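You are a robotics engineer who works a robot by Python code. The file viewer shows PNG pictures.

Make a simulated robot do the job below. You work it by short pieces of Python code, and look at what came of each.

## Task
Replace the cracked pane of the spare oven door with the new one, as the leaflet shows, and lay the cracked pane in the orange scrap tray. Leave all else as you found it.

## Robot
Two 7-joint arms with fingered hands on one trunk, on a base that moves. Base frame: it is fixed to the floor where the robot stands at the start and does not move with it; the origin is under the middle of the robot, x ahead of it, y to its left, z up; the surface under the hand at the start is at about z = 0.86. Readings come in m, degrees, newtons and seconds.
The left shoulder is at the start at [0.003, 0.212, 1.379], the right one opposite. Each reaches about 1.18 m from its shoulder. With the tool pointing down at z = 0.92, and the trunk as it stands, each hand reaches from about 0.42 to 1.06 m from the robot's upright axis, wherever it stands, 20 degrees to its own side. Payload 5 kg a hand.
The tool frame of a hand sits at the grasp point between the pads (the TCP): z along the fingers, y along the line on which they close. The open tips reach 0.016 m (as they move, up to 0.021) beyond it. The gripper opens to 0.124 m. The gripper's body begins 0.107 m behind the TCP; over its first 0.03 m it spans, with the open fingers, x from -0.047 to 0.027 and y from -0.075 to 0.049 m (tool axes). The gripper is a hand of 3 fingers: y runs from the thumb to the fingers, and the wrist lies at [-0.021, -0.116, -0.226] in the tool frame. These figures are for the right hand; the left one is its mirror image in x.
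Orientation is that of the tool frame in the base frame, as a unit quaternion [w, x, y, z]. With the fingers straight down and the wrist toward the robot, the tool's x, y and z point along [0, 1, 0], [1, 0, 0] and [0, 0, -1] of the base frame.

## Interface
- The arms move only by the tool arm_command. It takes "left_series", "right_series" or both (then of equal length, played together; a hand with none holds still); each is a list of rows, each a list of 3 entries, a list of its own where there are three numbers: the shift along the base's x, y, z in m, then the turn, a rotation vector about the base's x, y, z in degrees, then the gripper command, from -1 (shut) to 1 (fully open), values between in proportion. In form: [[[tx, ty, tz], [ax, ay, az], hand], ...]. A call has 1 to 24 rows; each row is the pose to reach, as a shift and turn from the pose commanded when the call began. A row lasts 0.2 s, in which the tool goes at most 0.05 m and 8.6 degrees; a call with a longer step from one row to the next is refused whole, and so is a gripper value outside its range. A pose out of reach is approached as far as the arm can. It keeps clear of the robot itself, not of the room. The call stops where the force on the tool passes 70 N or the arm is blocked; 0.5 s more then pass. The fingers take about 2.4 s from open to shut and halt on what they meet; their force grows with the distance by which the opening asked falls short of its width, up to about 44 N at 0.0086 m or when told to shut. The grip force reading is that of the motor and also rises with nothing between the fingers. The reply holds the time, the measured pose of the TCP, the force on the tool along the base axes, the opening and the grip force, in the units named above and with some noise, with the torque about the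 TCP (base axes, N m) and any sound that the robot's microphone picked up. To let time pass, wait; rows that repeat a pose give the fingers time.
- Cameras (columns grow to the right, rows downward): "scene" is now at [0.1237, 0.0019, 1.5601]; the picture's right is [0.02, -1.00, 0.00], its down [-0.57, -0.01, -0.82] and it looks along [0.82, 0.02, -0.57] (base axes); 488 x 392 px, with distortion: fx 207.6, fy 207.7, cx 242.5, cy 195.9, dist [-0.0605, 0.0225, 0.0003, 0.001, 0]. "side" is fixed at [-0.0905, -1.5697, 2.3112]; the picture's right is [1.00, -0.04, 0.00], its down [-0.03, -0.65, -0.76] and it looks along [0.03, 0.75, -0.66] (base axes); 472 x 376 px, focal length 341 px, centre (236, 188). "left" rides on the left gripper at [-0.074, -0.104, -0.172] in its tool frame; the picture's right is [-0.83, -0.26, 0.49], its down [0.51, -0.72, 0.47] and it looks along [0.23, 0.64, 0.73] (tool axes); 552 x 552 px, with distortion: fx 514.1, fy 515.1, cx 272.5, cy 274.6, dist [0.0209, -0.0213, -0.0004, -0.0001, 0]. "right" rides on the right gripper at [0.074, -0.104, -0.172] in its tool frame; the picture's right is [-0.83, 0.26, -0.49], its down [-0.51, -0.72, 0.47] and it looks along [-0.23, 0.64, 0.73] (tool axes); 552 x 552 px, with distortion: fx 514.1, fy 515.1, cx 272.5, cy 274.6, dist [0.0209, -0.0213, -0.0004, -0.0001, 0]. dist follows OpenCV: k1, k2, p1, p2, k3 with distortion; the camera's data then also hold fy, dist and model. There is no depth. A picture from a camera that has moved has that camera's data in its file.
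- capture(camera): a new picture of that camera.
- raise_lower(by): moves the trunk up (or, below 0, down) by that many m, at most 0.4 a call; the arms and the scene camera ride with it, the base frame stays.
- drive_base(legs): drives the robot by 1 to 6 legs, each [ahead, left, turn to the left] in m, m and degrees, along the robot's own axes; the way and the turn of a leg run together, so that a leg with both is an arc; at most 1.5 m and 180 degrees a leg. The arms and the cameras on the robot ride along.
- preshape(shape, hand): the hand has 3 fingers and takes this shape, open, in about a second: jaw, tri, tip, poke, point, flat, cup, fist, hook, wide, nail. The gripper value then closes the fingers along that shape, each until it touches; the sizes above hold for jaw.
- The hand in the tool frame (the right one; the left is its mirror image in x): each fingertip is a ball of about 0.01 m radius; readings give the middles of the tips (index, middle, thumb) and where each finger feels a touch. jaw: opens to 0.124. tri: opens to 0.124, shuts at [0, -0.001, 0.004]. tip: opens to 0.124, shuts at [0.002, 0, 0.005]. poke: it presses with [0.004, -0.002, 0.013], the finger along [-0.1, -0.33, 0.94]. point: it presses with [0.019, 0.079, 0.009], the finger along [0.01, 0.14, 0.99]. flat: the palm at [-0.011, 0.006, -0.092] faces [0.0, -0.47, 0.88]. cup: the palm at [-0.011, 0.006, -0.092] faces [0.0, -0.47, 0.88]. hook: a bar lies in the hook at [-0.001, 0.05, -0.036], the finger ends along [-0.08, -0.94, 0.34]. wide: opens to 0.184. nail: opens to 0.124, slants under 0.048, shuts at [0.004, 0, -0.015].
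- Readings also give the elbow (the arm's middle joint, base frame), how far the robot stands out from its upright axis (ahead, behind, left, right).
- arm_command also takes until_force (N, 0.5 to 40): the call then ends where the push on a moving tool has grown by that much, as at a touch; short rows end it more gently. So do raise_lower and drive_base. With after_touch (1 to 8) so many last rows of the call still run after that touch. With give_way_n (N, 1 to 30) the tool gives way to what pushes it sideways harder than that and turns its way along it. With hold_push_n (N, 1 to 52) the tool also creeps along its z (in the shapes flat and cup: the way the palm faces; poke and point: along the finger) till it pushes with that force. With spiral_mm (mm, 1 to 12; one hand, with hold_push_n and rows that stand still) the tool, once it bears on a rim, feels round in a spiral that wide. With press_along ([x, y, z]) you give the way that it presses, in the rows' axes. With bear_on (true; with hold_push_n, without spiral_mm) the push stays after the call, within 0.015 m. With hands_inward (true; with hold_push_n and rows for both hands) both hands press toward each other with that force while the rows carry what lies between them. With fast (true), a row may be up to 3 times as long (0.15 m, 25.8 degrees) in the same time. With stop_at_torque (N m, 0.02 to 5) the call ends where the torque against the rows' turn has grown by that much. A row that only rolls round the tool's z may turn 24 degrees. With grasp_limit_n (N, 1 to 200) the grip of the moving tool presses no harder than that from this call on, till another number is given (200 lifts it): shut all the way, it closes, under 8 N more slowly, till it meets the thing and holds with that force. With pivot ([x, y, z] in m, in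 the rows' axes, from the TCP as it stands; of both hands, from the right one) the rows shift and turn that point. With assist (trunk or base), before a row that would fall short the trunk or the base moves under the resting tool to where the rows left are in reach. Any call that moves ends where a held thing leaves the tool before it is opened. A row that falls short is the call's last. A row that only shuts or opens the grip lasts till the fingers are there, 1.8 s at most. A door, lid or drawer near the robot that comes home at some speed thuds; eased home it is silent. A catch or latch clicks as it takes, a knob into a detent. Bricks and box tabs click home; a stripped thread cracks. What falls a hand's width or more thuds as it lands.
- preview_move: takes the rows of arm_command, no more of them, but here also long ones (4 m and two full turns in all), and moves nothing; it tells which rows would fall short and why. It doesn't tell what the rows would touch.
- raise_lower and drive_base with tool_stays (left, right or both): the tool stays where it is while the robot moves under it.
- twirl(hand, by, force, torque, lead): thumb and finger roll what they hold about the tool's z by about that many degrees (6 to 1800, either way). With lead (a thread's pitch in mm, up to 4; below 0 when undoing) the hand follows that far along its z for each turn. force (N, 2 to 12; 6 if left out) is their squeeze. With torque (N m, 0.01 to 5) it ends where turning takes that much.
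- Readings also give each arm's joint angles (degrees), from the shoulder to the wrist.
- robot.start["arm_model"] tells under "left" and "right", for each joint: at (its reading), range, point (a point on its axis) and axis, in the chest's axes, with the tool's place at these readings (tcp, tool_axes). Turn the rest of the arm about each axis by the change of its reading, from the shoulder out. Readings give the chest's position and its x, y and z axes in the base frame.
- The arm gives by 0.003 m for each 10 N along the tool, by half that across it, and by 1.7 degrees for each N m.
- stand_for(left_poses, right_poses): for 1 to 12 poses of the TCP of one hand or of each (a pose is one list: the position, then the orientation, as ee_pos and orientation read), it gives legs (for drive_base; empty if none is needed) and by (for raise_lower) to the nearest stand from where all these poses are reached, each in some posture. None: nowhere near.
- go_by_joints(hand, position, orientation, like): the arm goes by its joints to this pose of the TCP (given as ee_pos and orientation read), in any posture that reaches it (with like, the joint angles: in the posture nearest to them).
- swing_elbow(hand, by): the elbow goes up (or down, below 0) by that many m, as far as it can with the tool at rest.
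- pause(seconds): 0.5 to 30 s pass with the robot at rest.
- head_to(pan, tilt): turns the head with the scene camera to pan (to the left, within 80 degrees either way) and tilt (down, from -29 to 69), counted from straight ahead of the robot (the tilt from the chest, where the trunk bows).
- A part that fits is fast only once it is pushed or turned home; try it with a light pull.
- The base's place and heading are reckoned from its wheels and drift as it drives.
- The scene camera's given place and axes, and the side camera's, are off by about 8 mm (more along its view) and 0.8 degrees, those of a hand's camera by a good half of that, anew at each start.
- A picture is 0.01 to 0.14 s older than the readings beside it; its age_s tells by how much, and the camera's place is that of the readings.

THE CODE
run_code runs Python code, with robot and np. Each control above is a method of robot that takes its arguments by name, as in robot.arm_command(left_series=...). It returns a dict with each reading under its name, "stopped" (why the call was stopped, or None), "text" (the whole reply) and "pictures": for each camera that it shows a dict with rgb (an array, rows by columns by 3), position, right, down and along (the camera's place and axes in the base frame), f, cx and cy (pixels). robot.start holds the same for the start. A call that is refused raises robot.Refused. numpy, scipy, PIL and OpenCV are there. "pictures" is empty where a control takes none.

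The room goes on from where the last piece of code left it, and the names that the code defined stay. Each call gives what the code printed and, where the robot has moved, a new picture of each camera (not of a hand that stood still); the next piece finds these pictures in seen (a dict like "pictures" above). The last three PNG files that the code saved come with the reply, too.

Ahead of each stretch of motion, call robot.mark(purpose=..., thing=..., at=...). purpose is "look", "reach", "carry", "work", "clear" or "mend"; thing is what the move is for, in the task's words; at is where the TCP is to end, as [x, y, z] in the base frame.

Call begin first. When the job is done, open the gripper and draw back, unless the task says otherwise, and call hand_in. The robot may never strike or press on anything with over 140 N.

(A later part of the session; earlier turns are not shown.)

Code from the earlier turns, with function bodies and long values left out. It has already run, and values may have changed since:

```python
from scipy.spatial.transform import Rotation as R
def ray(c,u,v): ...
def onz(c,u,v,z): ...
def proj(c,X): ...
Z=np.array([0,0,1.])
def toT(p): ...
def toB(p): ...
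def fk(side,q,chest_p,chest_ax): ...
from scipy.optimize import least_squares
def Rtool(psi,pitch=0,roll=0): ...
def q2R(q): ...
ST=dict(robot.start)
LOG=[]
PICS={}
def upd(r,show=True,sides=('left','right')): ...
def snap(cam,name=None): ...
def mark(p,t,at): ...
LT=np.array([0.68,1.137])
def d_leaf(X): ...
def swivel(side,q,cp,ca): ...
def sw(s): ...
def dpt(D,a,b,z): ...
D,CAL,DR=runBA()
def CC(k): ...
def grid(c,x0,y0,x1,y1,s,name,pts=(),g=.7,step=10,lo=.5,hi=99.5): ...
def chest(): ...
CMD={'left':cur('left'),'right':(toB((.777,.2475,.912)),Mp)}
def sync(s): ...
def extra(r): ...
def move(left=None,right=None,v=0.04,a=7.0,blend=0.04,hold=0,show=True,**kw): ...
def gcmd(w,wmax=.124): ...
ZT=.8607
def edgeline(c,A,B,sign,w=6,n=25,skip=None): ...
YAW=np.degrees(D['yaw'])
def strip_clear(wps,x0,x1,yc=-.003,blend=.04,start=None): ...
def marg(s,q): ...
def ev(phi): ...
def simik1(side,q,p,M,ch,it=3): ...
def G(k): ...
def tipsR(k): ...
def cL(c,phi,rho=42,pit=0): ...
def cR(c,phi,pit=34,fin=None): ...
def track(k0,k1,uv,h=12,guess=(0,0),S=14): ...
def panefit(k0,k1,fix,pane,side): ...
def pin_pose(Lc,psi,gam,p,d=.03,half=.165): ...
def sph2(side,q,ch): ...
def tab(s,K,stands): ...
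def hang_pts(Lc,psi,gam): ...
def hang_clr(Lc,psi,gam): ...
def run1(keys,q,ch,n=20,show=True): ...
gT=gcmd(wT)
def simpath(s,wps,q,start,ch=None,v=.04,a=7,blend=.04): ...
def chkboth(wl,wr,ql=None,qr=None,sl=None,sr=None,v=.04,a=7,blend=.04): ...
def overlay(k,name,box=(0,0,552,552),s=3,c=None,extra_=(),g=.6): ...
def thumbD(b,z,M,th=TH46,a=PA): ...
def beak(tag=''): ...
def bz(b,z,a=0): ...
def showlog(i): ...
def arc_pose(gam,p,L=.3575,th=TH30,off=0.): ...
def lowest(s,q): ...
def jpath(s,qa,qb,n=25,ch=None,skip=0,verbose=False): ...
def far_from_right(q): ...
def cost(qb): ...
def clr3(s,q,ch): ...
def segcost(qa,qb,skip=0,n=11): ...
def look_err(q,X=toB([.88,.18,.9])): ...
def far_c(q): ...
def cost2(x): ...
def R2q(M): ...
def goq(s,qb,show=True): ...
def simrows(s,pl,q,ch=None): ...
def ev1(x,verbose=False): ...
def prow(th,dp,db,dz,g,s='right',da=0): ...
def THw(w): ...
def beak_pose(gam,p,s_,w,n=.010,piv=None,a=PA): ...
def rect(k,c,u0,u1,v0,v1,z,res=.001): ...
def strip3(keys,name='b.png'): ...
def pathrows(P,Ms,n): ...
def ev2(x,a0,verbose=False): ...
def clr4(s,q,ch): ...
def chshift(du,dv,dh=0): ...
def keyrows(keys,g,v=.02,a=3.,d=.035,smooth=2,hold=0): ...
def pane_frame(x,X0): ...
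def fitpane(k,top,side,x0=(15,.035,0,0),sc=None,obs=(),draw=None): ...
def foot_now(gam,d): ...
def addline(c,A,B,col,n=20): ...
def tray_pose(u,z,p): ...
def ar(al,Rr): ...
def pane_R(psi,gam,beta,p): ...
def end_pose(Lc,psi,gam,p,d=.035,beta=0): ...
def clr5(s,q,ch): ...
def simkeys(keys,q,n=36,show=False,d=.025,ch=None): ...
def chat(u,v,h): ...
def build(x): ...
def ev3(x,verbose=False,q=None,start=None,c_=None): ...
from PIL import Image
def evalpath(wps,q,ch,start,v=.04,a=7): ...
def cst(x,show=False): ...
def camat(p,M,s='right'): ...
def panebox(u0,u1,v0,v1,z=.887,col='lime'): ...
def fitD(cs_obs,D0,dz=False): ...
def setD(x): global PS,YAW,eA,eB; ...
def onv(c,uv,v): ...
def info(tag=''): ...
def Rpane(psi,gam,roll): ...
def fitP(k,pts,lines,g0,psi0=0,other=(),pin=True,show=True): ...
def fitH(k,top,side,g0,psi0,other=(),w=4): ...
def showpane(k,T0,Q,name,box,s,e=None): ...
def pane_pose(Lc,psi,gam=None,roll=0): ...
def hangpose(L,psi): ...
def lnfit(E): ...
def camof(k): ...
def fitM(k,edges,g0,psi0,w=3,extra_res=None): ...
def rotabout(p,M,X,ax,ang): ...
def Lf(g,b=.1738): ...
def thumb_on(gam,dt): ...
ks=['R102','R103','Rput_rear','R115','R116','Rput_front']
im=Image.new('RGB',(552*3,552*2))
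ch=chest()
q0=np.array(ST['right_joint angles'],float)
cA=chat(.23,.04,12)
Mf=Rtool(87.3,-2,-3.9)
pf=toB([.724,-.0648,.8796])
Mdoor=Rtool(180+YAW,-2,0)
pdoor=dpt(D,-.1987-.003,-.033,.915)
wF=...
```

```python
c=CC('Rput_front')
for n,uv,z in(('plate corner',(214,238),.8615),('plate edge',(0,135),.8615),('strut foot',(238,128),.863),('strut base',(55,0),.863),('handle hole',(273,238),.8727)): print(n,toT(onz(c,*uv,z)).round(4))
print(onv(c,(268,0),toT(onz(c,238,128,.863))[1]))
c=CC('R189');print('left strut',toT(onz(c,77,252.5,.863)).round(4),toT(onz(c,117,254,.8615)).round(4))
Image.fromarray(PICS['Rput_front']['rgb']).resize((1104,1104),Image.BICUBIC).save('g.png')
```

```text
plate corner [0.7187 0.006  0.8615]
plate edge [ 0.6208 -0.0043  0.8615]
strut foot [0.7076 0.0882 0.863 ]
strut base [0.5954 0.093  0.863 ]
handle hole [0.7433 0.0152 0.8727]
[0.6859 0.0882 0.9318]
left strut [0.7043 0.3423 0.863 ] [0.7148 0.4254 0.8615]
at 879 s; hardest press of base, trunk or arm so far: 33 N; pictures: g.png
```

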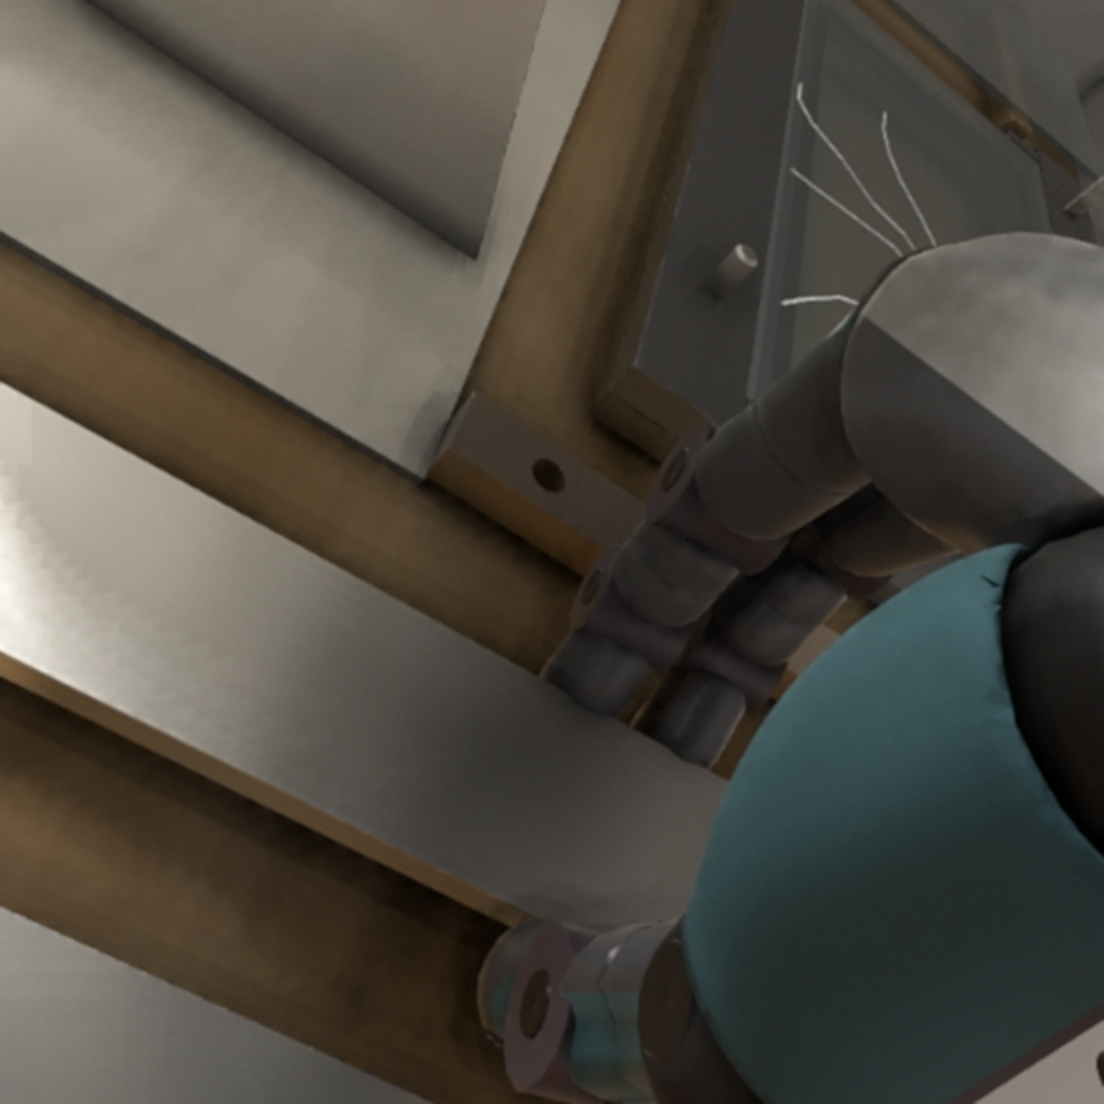

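```python
def d_leaf2(X):
    "board plus the two rear struts"
    d=d_leaf(X);A=np.array([.713,.865]);e=LT-A;a=X[:,[0,2]]-A;t=np.clip(a@e/(e@e),0,1);dd=np.linalg.norm(a-t[:,None]*e,axis=1)
    dv=np.minimum(np.abs(X[:,1]-.088),np.abs(X[:,1]-.342))-.005
    return np.minimum(d,np.hypot(dd,np.maximum(dv,0)))
def toswivel(qs,p,M,ch,sv):
    for _ in range(300):
        e=sv-swivel('right',qs,*ch)
        if abs(e)<.5: break
        t,T_,pts,axs=fk('right',qs,*ch);J=np.vstack([np.cross(axs,t-pts).T,axs.T]);nv=np.linalg.svd(J)[2][-1]
        s1=swivel('right',qs+nv*.5,*ch)-swivel('right',qs,*ch);qs=simik1('right',qs+nv*np.sign(s1*e)*min(2,abs(e)),p,M,ch,2)
    return qs
p,M=CMD['right'];g58=gcmd(.058)
for P1,ps,pt in(((.64,-.13,.97),87,-2),((.64,-.13,.97),70,-2),((.66,-.15,.96),60,-5),((.66,-.15,.96),40,-5)):
    W1=[(p+toB([0,-.02,.07]),Rtool(95,-30),gT),(toB([.80,-.06,1.0]),Rtool((95+ps)/2,-12),g58),(toB(P1),Rtool(ps,pt),g58)]
    e=evalpath(W1,q0,ch,CMD['right']);q1=np.array(e[3],float);t,T_,_,_=fk('right',q1,*cA)
    e2=evalpath([(pf+Z*.03,Mf,g58),(pf,Mf,g58)],q1,cA,(t,T_));print(P1,ps,e,'\n    ',toT(t).round(3),e2)
q1=simik1('right',q1,t,T_,cA);print([(sv,toswivel(q1,t,T_,cA,sv).round().tolist(),round(float(fk('right',toswivel(q1,t,T_,cA,sv),*cA)[2][3][2]),3)) for sv in(60,80,100,110)])
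```

```text
(0.64, -0.13, 0.97) 87 (12, {'leaf': (0.069, 'finger'), 'self': (0.036, 'cam')}, 25, [24, 92, -44, 119, 113, -37, -56], 108) 
     [ 0.776 -0.171  0.968] (5, {'table': (0.051, 'palm')}, 18, [22, 77, -48, 124, 76, -35, -30], 96)
(0.64, -0.13, 0.97) 70 (12, {'self': (0.036, 'cam')}, 20, [24, 96, -48, 124, 96, -25, -26], 112) 
     [ 0.773 -0.174  0.967] (6, {'table': (0.051, 'palm')}, 18, [23, 77, -49, 124, 76, -35, -30], 96)
(0.66, -0.15, 0.96) 60 (12, {'self': (0.036, 'cam')}, 21, [22, 98, -49, 123, 87, -15, -12], 117) 
     [ 0.803 -0.187  0.968] (7, {'table': (0.051, 'palm')}, 18, [22, 77, -48, 124, 76, -35, -30], 96)
(0.66, -0.15, 0.96) 40 (13, {'self': (0.036, 'cam')}, 15, [29, 98, -58, 129, 31, -24, 55], 116) 
     [ 0.8   -0.196  0.96 ] (9, {'table': (0.051, 'palm')}, 15, [24, 77, -49, 124, 76, -34, -30], 96)
[(60, [160.0, 133.0, -157.0, 129.0, 54.0, -63.0, -1.0], 1.082), (80, [148.0, 116.0, -157.0, 129.0, 53.0, -48.0, 13.0], 1.201), (100, [120.0, 101.0, -140.0, 129.0, 46.0, -33.0, 31.0], 1.325), (110, [68.0, 97.0, -93.0, 129.0, 38.0, -27.0, 45.0], 1.386)]
at 879 s; hardest press of base, trunk or arm so far: 33 N; pictures: none, as the robot has not moved
```

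```python
p,M=CMD['right'];W1=[(p+toB([0,-.025,.075]),Rtool(90,-24),gT),(toB([.80,-.06,1.0]),Rtool(89,-10),g58),(toB((.64,-.13,.97)),Rtool(87,-2),g58)]
mark('clear','new pane',W1[0][0])
r=move(right=[(p+toB([0,-.008,.012]),M,gT),W1[0]],v=.025,a=5,blend=.012);snap('right','R190');snap('side','D190');overlay('R190','g.png',(0,180,440,552),4)
```

```text
t 880.7 stopped: None {}
  right T [0.8709 0.0859 0.9915] F [-0.3 -0.5  0.9] w 0.0441 gf 0.0 q [47.4, 51.0, -40.1, 79.0, 114.9, -57.4, -68.0] elb [ 0.523 -0.364  1.154]
  extra {'hardest press of base, trunk or arm so far': '33 N'}
at 881 s; hardest press of base, trunk or arm so far: 33 N; pictures: scene, right, side, g.png
```

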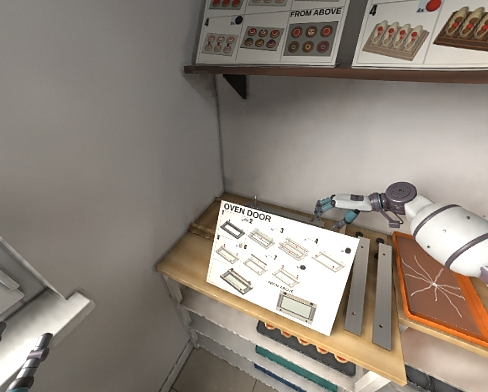

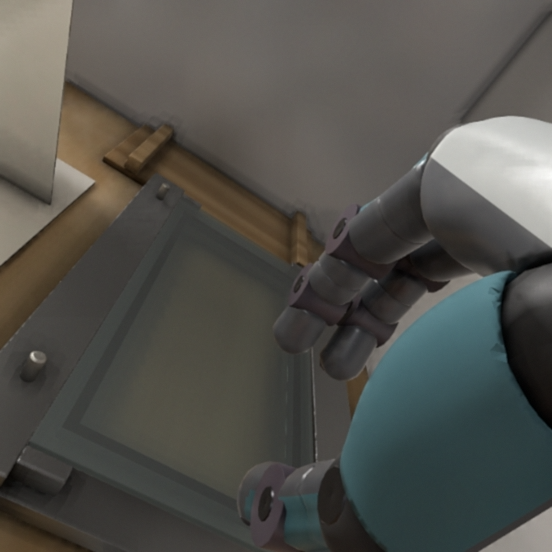

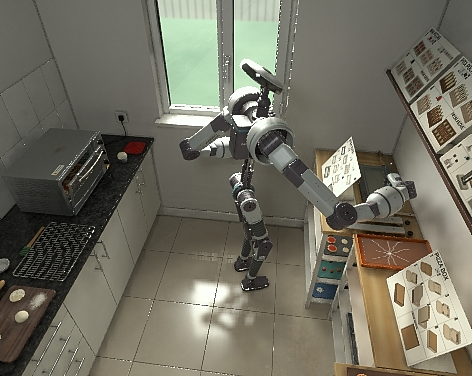

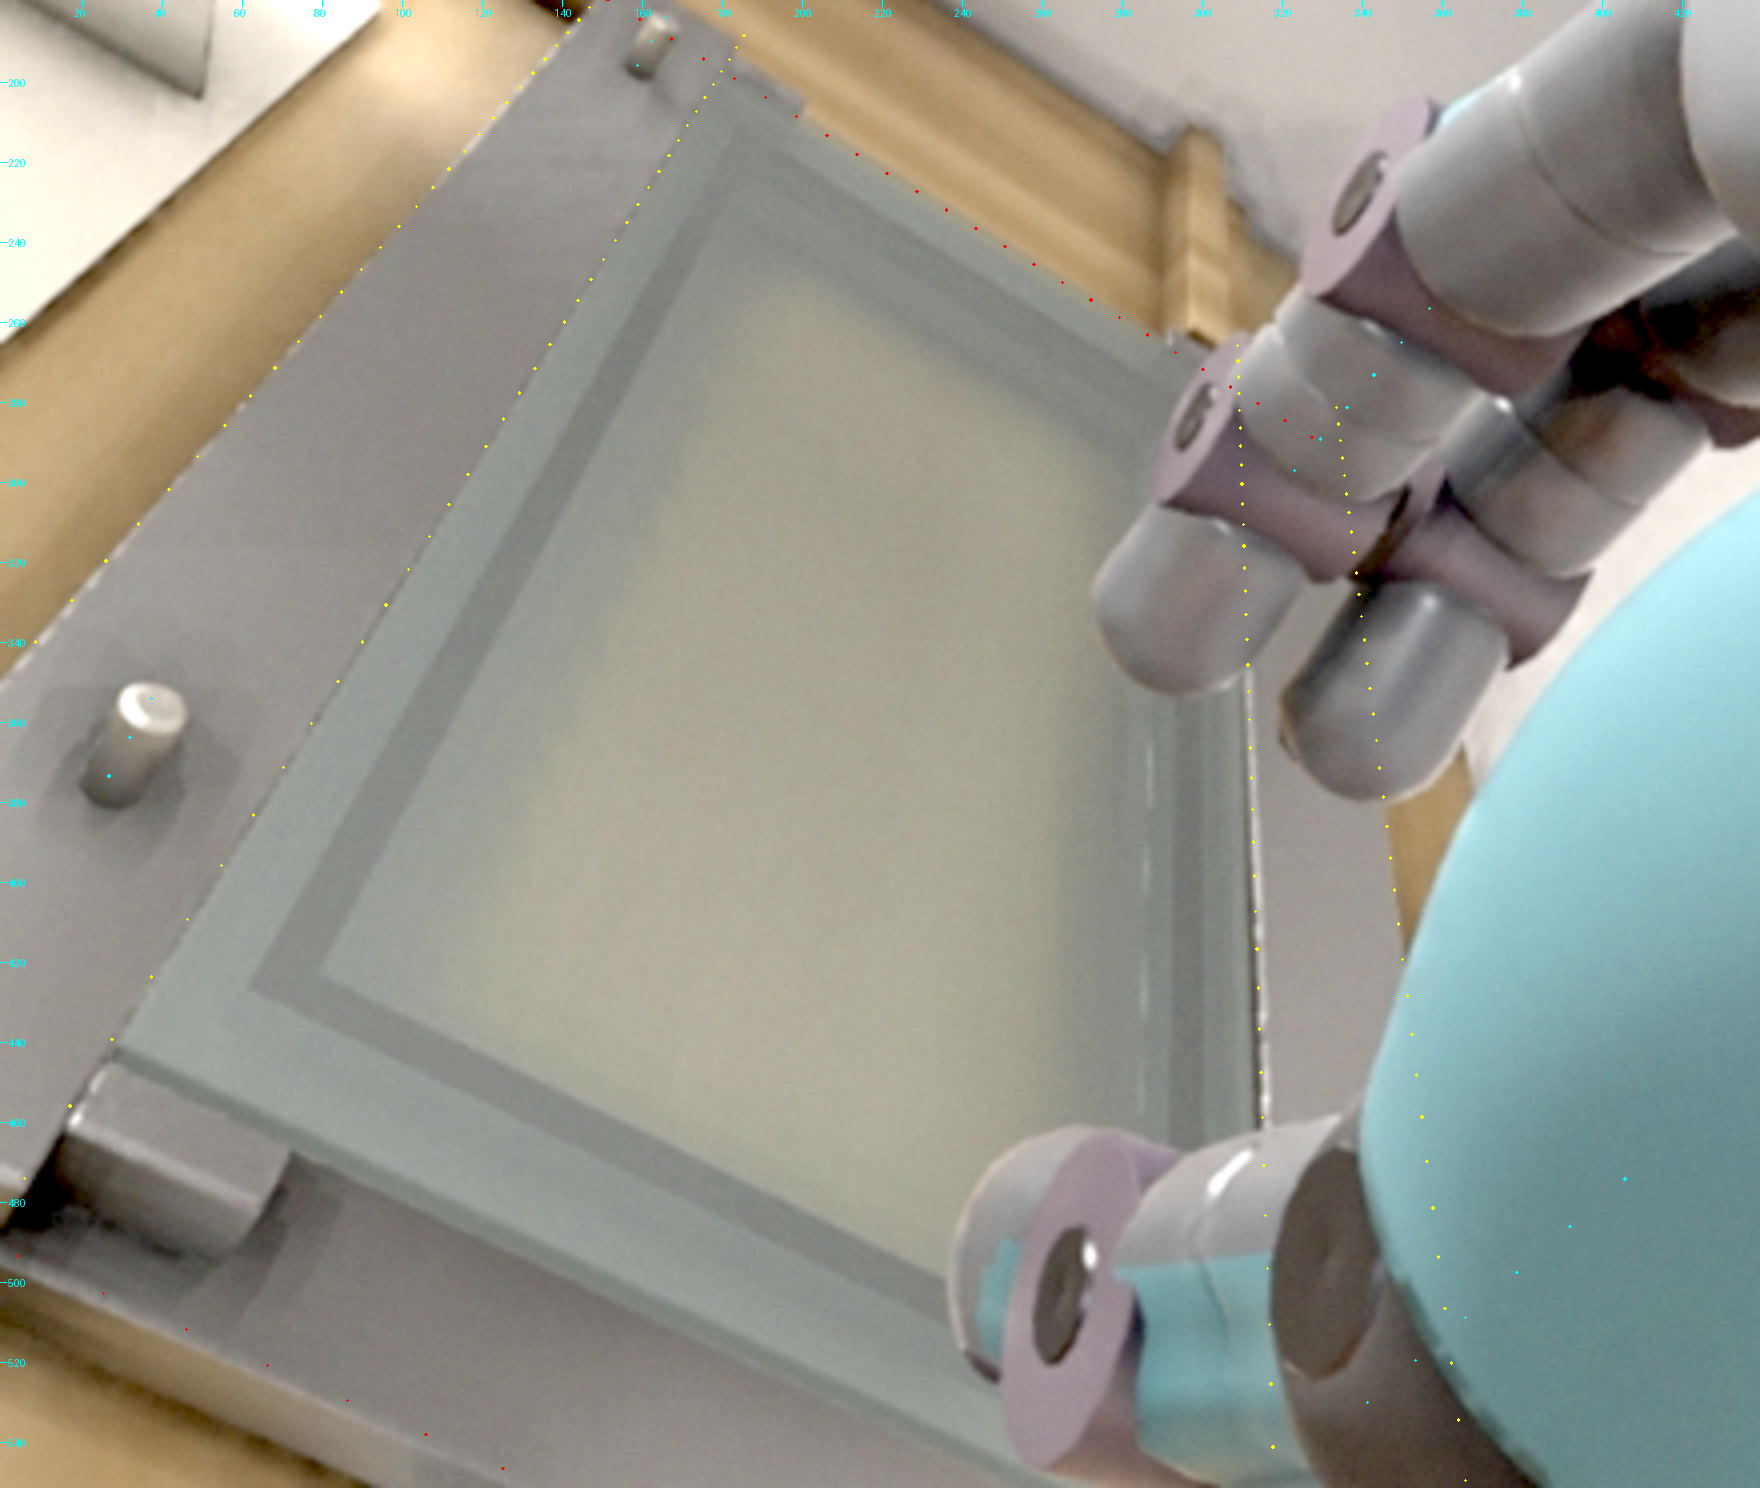

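```python
mark('reach','front strip',W1[-1][0])
r=move(right=W1[1:],v=.04,a=7)
def legto(u,v,h):
    b=np.array(ST['robot x, y, heading']);dlt=toB([u,v,0])[:2]-b[:2];hh=np.radians((b[2]+h)/2)
    return [float(dlt@[np.cos(hh),np.sin(hh)]),float(dlt@[-np.sin(hh),np.cos(hh)]),float(h-b[2])]
cA=chat(.23,.04,12);print({a:b for a,b in clr5('left',np.array(ST['left_joint angles'],float),cA).items() if b[0]<.1},{a:b for a,b in clr5('right',np.array(ST['right_joint angles'],float),cA).items() if b[0]<.1})
if not r['stopped']:
    mark('reach','front strip',toB([.776,-.171,.968]))
    r=robot.drive_base(legs=[legto(.23,.04,12)]);upd(r);sync('right');sync('left');extra(r)
    bT=toT([*ST['robot x, y, heading'][:2],0]);bh_=ST['robot x, y, heading'][2];print(bT,bh_,sw('right'));snap('right','R191');snap('scene','S191')
```

```text
t 883.8 stopped: None {}
  right T [ 0.6395 -0.1282  0.9711] F [0.4 0.1 0.6] w 0.0568 gf 0.1 q [25.2, 92.0, -45.0, 118.7, 112.9, -37.0, -55.6] elb [ 0.393 -0.561  1.377]
  extra {'hardest press of base, trunk or arm so far': '33 N'}
{'left': (0.081, 'finger'), 'sill': (0.066, 'thumb')} {'self': (0.088, 'cam')}
t 885.8 stopped: None {}
  left T [0.3306 0.5295 1.1205] F [-0.4 -0.3  0.8] w 0.1005 gf 0.0 q [-44.9, 12.3, 23.5, 127.0, 21.5, 59.1, 4.9] elb [-0.208  0.213  1.062]
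  right T [ 0.7814 -0.1702  0.9712] F [-0.7 -0.3  0. ] w 0.0568 gf 0.0 q [25.2, 91.9, -45.0, 118.6, 113.0, -37.1, -55.6] elb [ 0.516 -0.592  1.378]
  extra {'hardest press of base, trunk or arm so far': '33 N'}
[0.2301 0.0351 0.    ] 11.8 107.1
at 886 s; hardest press of base, trunk or arm so far: 33 N; pictures: scene, right, left, side
```

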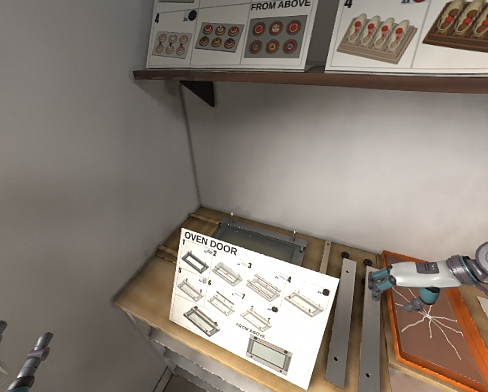

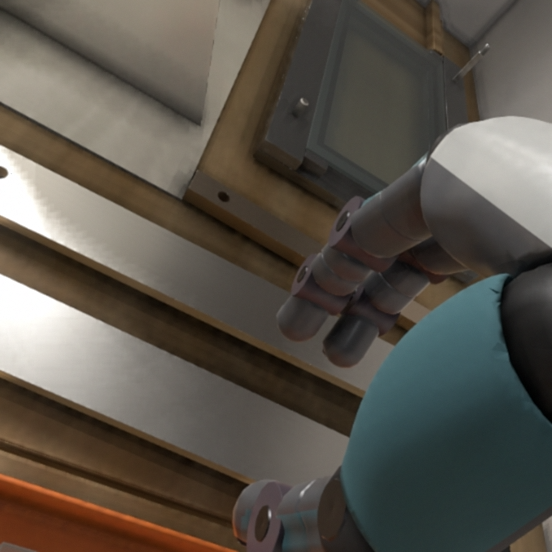

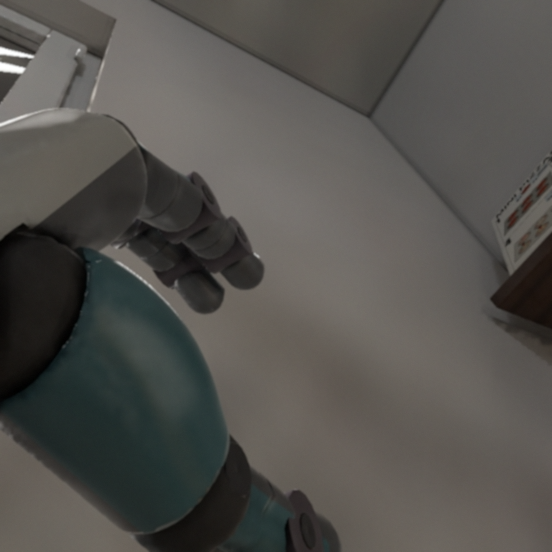

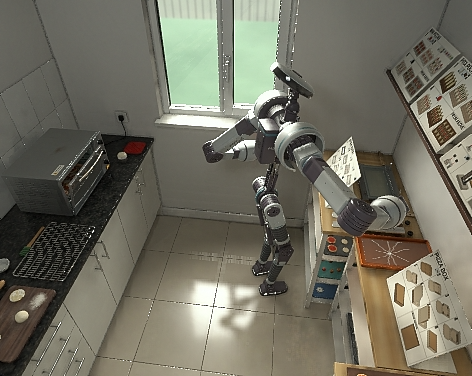

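```python
overlay('R191','g.png',(220,0,500,220),6)
grid(PICS['R191'],0,120,400,520,4,'g2.png',step=20)
```

```text
at 886 s; hardest press of base, trunk or arm so far: 33 N; pictures: g.png, g2.png
```

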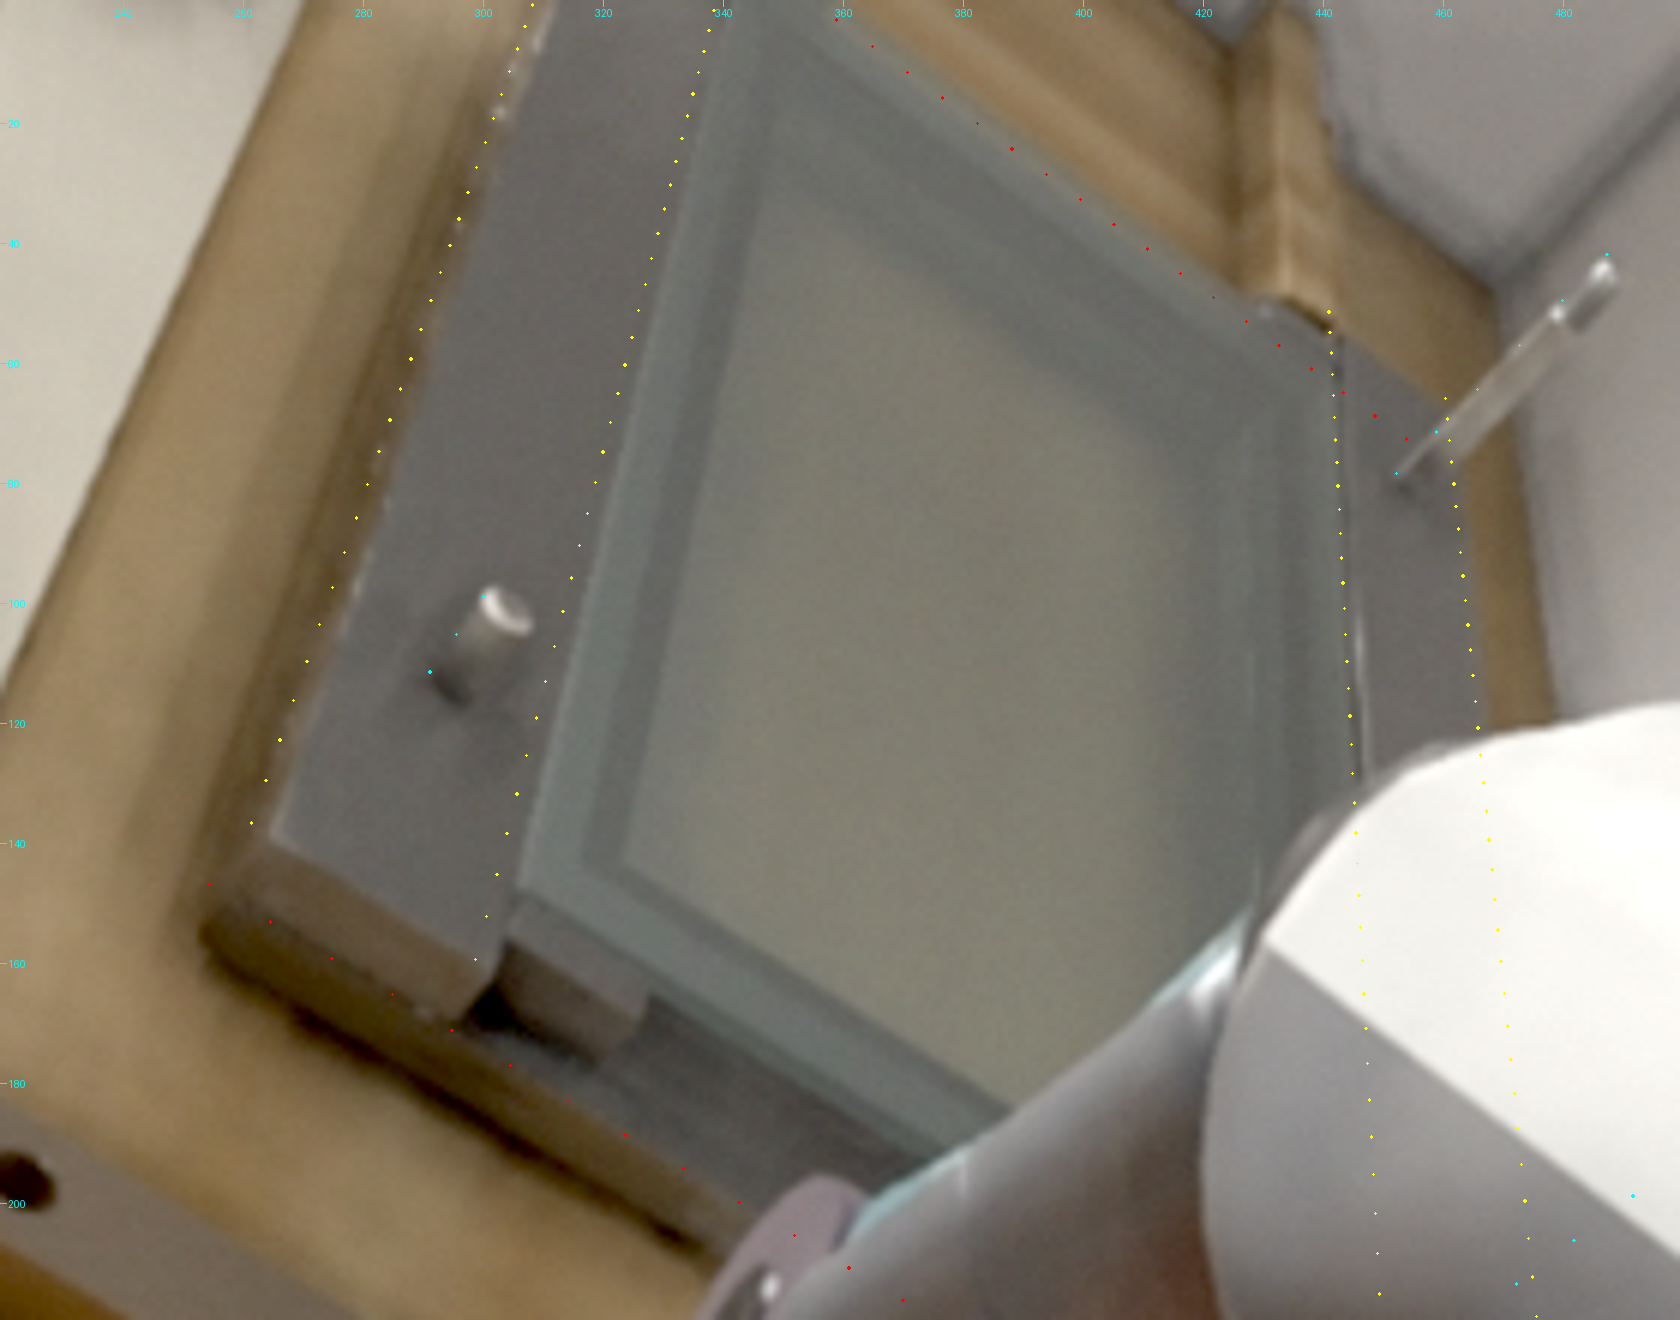

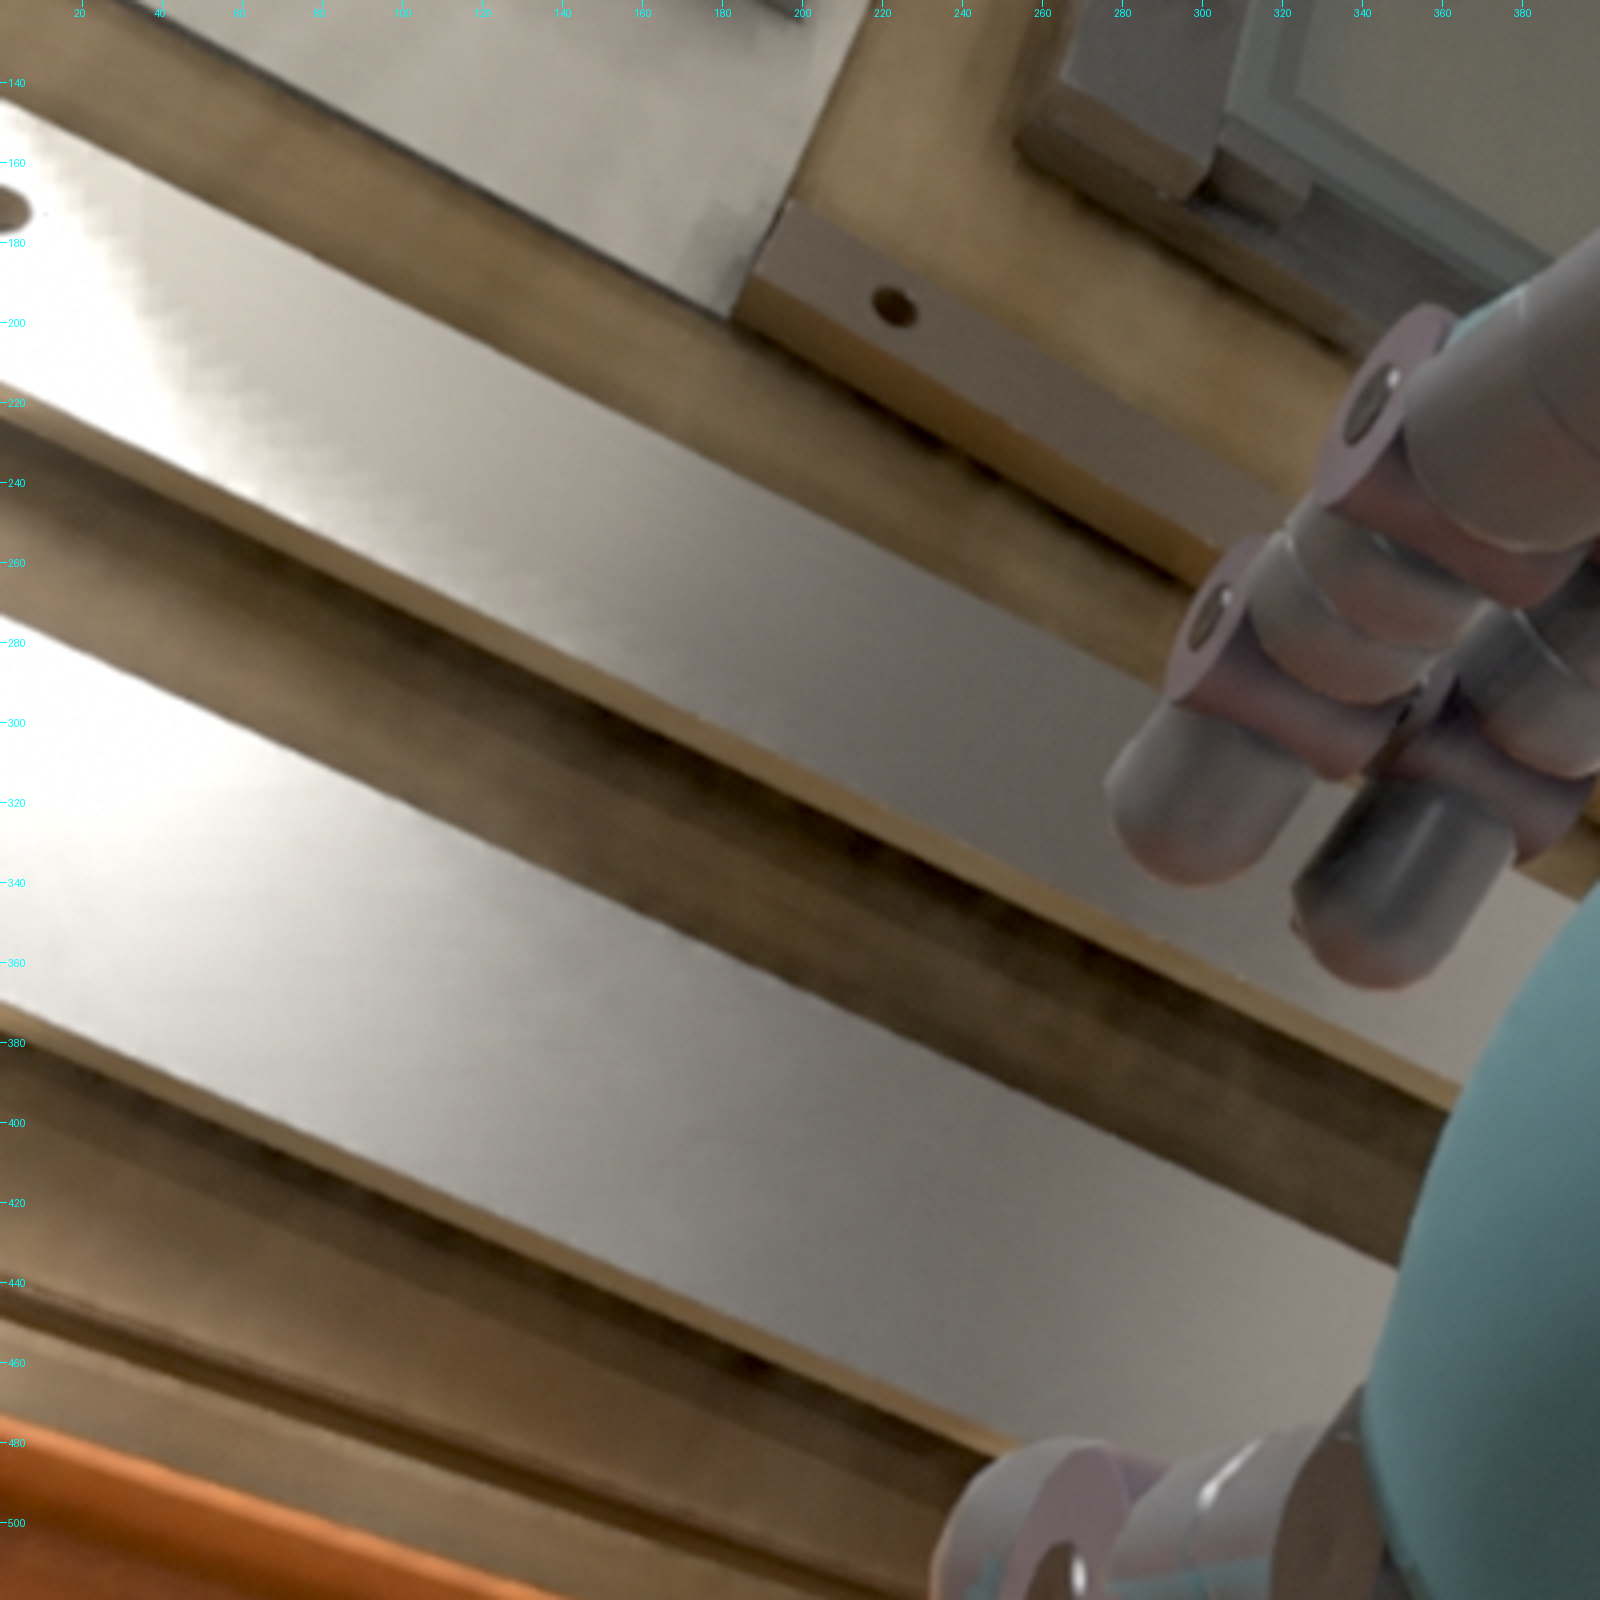

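```python
c=CC('R191')
x=fitD([(c,[((-.2025,-.14,.900),(303.8,101.3)),((0,.14,.9442),(486.5,44.5)),((0,.14,.885),(453.5,80)),((-.2205,-.195,.885),(264.3,139)),((-.2025,-.14,.885),(295,113.8))])],D);setD(x)
SW=.0225
def strip_lines(P_,M_,x0,x1): 
    return [(P_+M_@[x0,y,z],P_+M_@[x1,y,z]) for y,z in((SW,0),(-SW,0),(-SW,.007))]
def fitstrip(c,k,P0,M0,segs,hole=None,prior=None,w=3,show=True,iters=2,hw_=SW):
    "strip frame: origin top middle, x along, y to the outer edge, z down. segs: x ranges for outer-top, inner-top, inner-bottom"
    P_,M_=P0,M0
    for it in range(iters):
        ob=[]
        for (y,z),(xa,xb,sg) in zip(((hw_,0),(-hw_,0),(-hw_,.007)),segs):
            if xa is None: continue
            E=edgeline(c,P_+M_@[xa,y,z],P_+M_@[xb,y,z],sg,w=w if it==0 else 1.8,n=16);ob.append((y,z,E))
        def un(x): return P0+M0@x[:3],M0@R.from_rotvec(x[3:]).as_matrix()
        def f(x):
            P_,M_=un(x);r=[]
            for y,z,E in ob:
                n=np.cross(P_+M_@[0,y,z]-c['position'],P_+M_@[.1,y,z]-c['position']);n/=np.linalg.norm(n);r+=[ray(c,*e)[1]@n*514/.3/2 for e in E]
            if hole is not None: r+=list((proj(c,P_+M_@[.14,.0035,0])[0]-hole)/.4)
            return np.r_[r,prior(P_,M_) if prior else [],x[:3]/.01,x[3:]/.05]
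        s=least_squares(f,np.zeros(6),x_scale=[.001]*3+[.003]*3,loss='soft_l1');P_,M_=un(s.x)
    n_=sum(len(o[2]) for o in ob)
    if show: print(k,'centre',toT(P_).round(4),'psi %.2f'%np.degrees(np.arctan2(*toT(np.cross(M_[:,0],Z))[1::-1])),'slope x %.2f y %.2f'%tuple(np.degrees(np.arcsin(M_[2,:2]))),'res %.2f'%np.median(np.abs(s.fun[:n_])*.6),s.fun[n_:].round(1))
    return P_,M_,np.concatenate([o[2] for o in ob])
def ontable(P_,M_): return [((P_+M_@[.195,0,.007])[2]-ZT)/.001,M_[2,1]/.006,(np.degrees(np.arcsin(M_[2,0]))+3.95)/.15]
Pf,Mfs,E=fitstrip(c,'front',toB([.759,-.069,.8807]),Rtool(87,0,-3.95),[(.13,-.01,0),(.11,-.06,0),(.11,-.06,0)],hole=(-.5,171.3),prior=ontable,w=6,iters=3)
Pr_,Mrs,E2=fitstrip(c,'rear',toB([.759,-.146,.8807]),Rtool(87,0,-3.95),[(.10,-.05,0),(.08,-.03,0),(.08,-.03,0)],prior=ontable,w=6,iters=3)
pts=[tuple(e)+('red',) for e in np.r_[E,E2]]+[tuple(x)+('lime',) for P_,M_ in((Pf,Mfs),(Pr_,Mrs)) for A,B in strip_lines(P_,M_,-.08,.16) for x in proj(c,np.linspace(A,B,30))]
grid(PICS['R191'],0,120,400,520,4,'g2.png',pts,step=20)
```

```text
[ 0.9808  0.2778 -0.009   0.    ] [-0.7  0.1  2.3 -1.4  0.2 -0.5  0.5  0.4 -0.9  0.1  0. ]
front centre [ 0.7582 -0.0703  0.8842] psi 86.25 slope x -4.01 y 0.02 res 0.23 [-0.5  2.1  2.9  0.  -0.4  0.  -0.1 -0.4  0.  -0.   0.3]
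rear centre [ 0.7501 -0.1475  0.8838] psi 85.90 slope x -4.02 y -0.24 res 0.33 [ 2.5 -0.7 -0.4  0.9 -0.2 -0.4  0.1 -0.   0.4]
at 886 s; hardest press of base, trunk or arm so far: 33 N; pictures: g2.png
```

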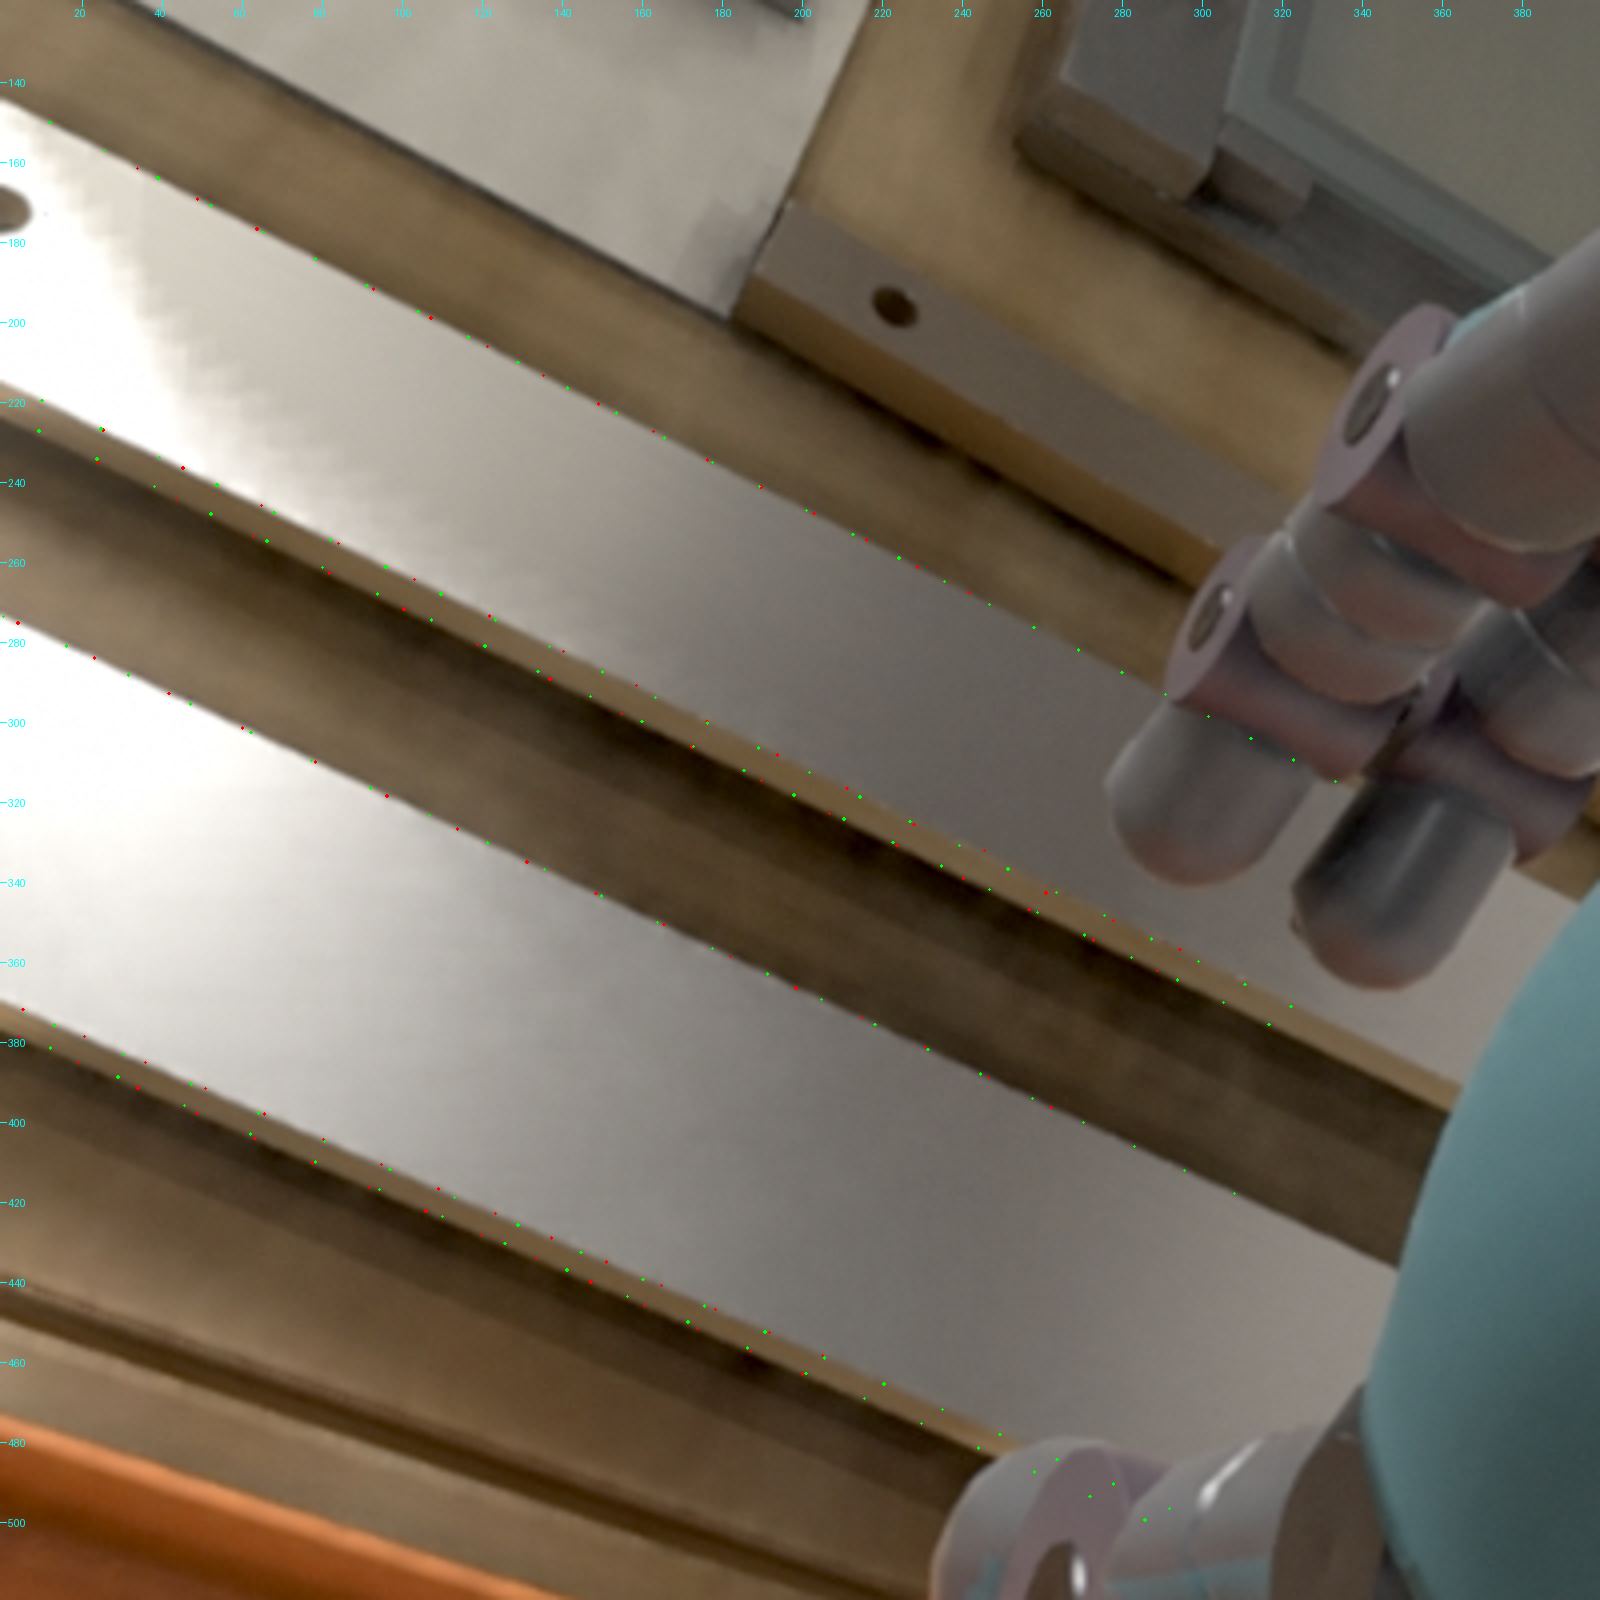

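```python
Mf=Rtool(86.3,-2,-3.95);g55=gcmd(.055)
Xg=toB([.7246,-.0671,.8754]);JB=np.array([-.002,-.0005,.0043]);pf=Xg-Mf@JB
q0=np.array(ST['right_joint angles'],float);ch=chest()
W=[(pf+toB([0,-.004,.028]),Mf,g55)];print(evalpath(W,q0,ch,CMD['right']))
mark('reach','front strip',pf)
r=move(right=W,v=.03,a=5,hold=1);snap('right','R192');c=CC('R192');print(sw('right'))
print(proj(c,Pf+Mfs@[.14,.0035,0]));grid(PICS['R192'],0,140,380,520,4,'g2.png',[tuple(x)+('lime',) for A,B in strip_lines(toB([.7575,-.0692,.8812]),Mfs,-.08,.16) for x in proj(c,np.linspace(A,B,30))],step=20)
```

```text
(5, {}, 18, [24, 80, -48, 126, 77, -34, -28], 98)
t 887.4 stopped: None {}
  right T [ 0.7228 -0.0721  0.9087] F [-0.3  0.  -0.3] w 0.0552 gf 0.0 q [23.1, 80.1, -47.5, 126.6, 77.2, -34.5, -28.1] elb [ 0.54  -0.568  1.28 ]
  extra {'hardest press of base, trunk or arm so far': '33 N'}
97.8
[[ 38.9789 284.631 ]]
at 887 s; hardest press of base, trunk or arm so far: 33 N; pictures: scene, right, side, g2.png
```

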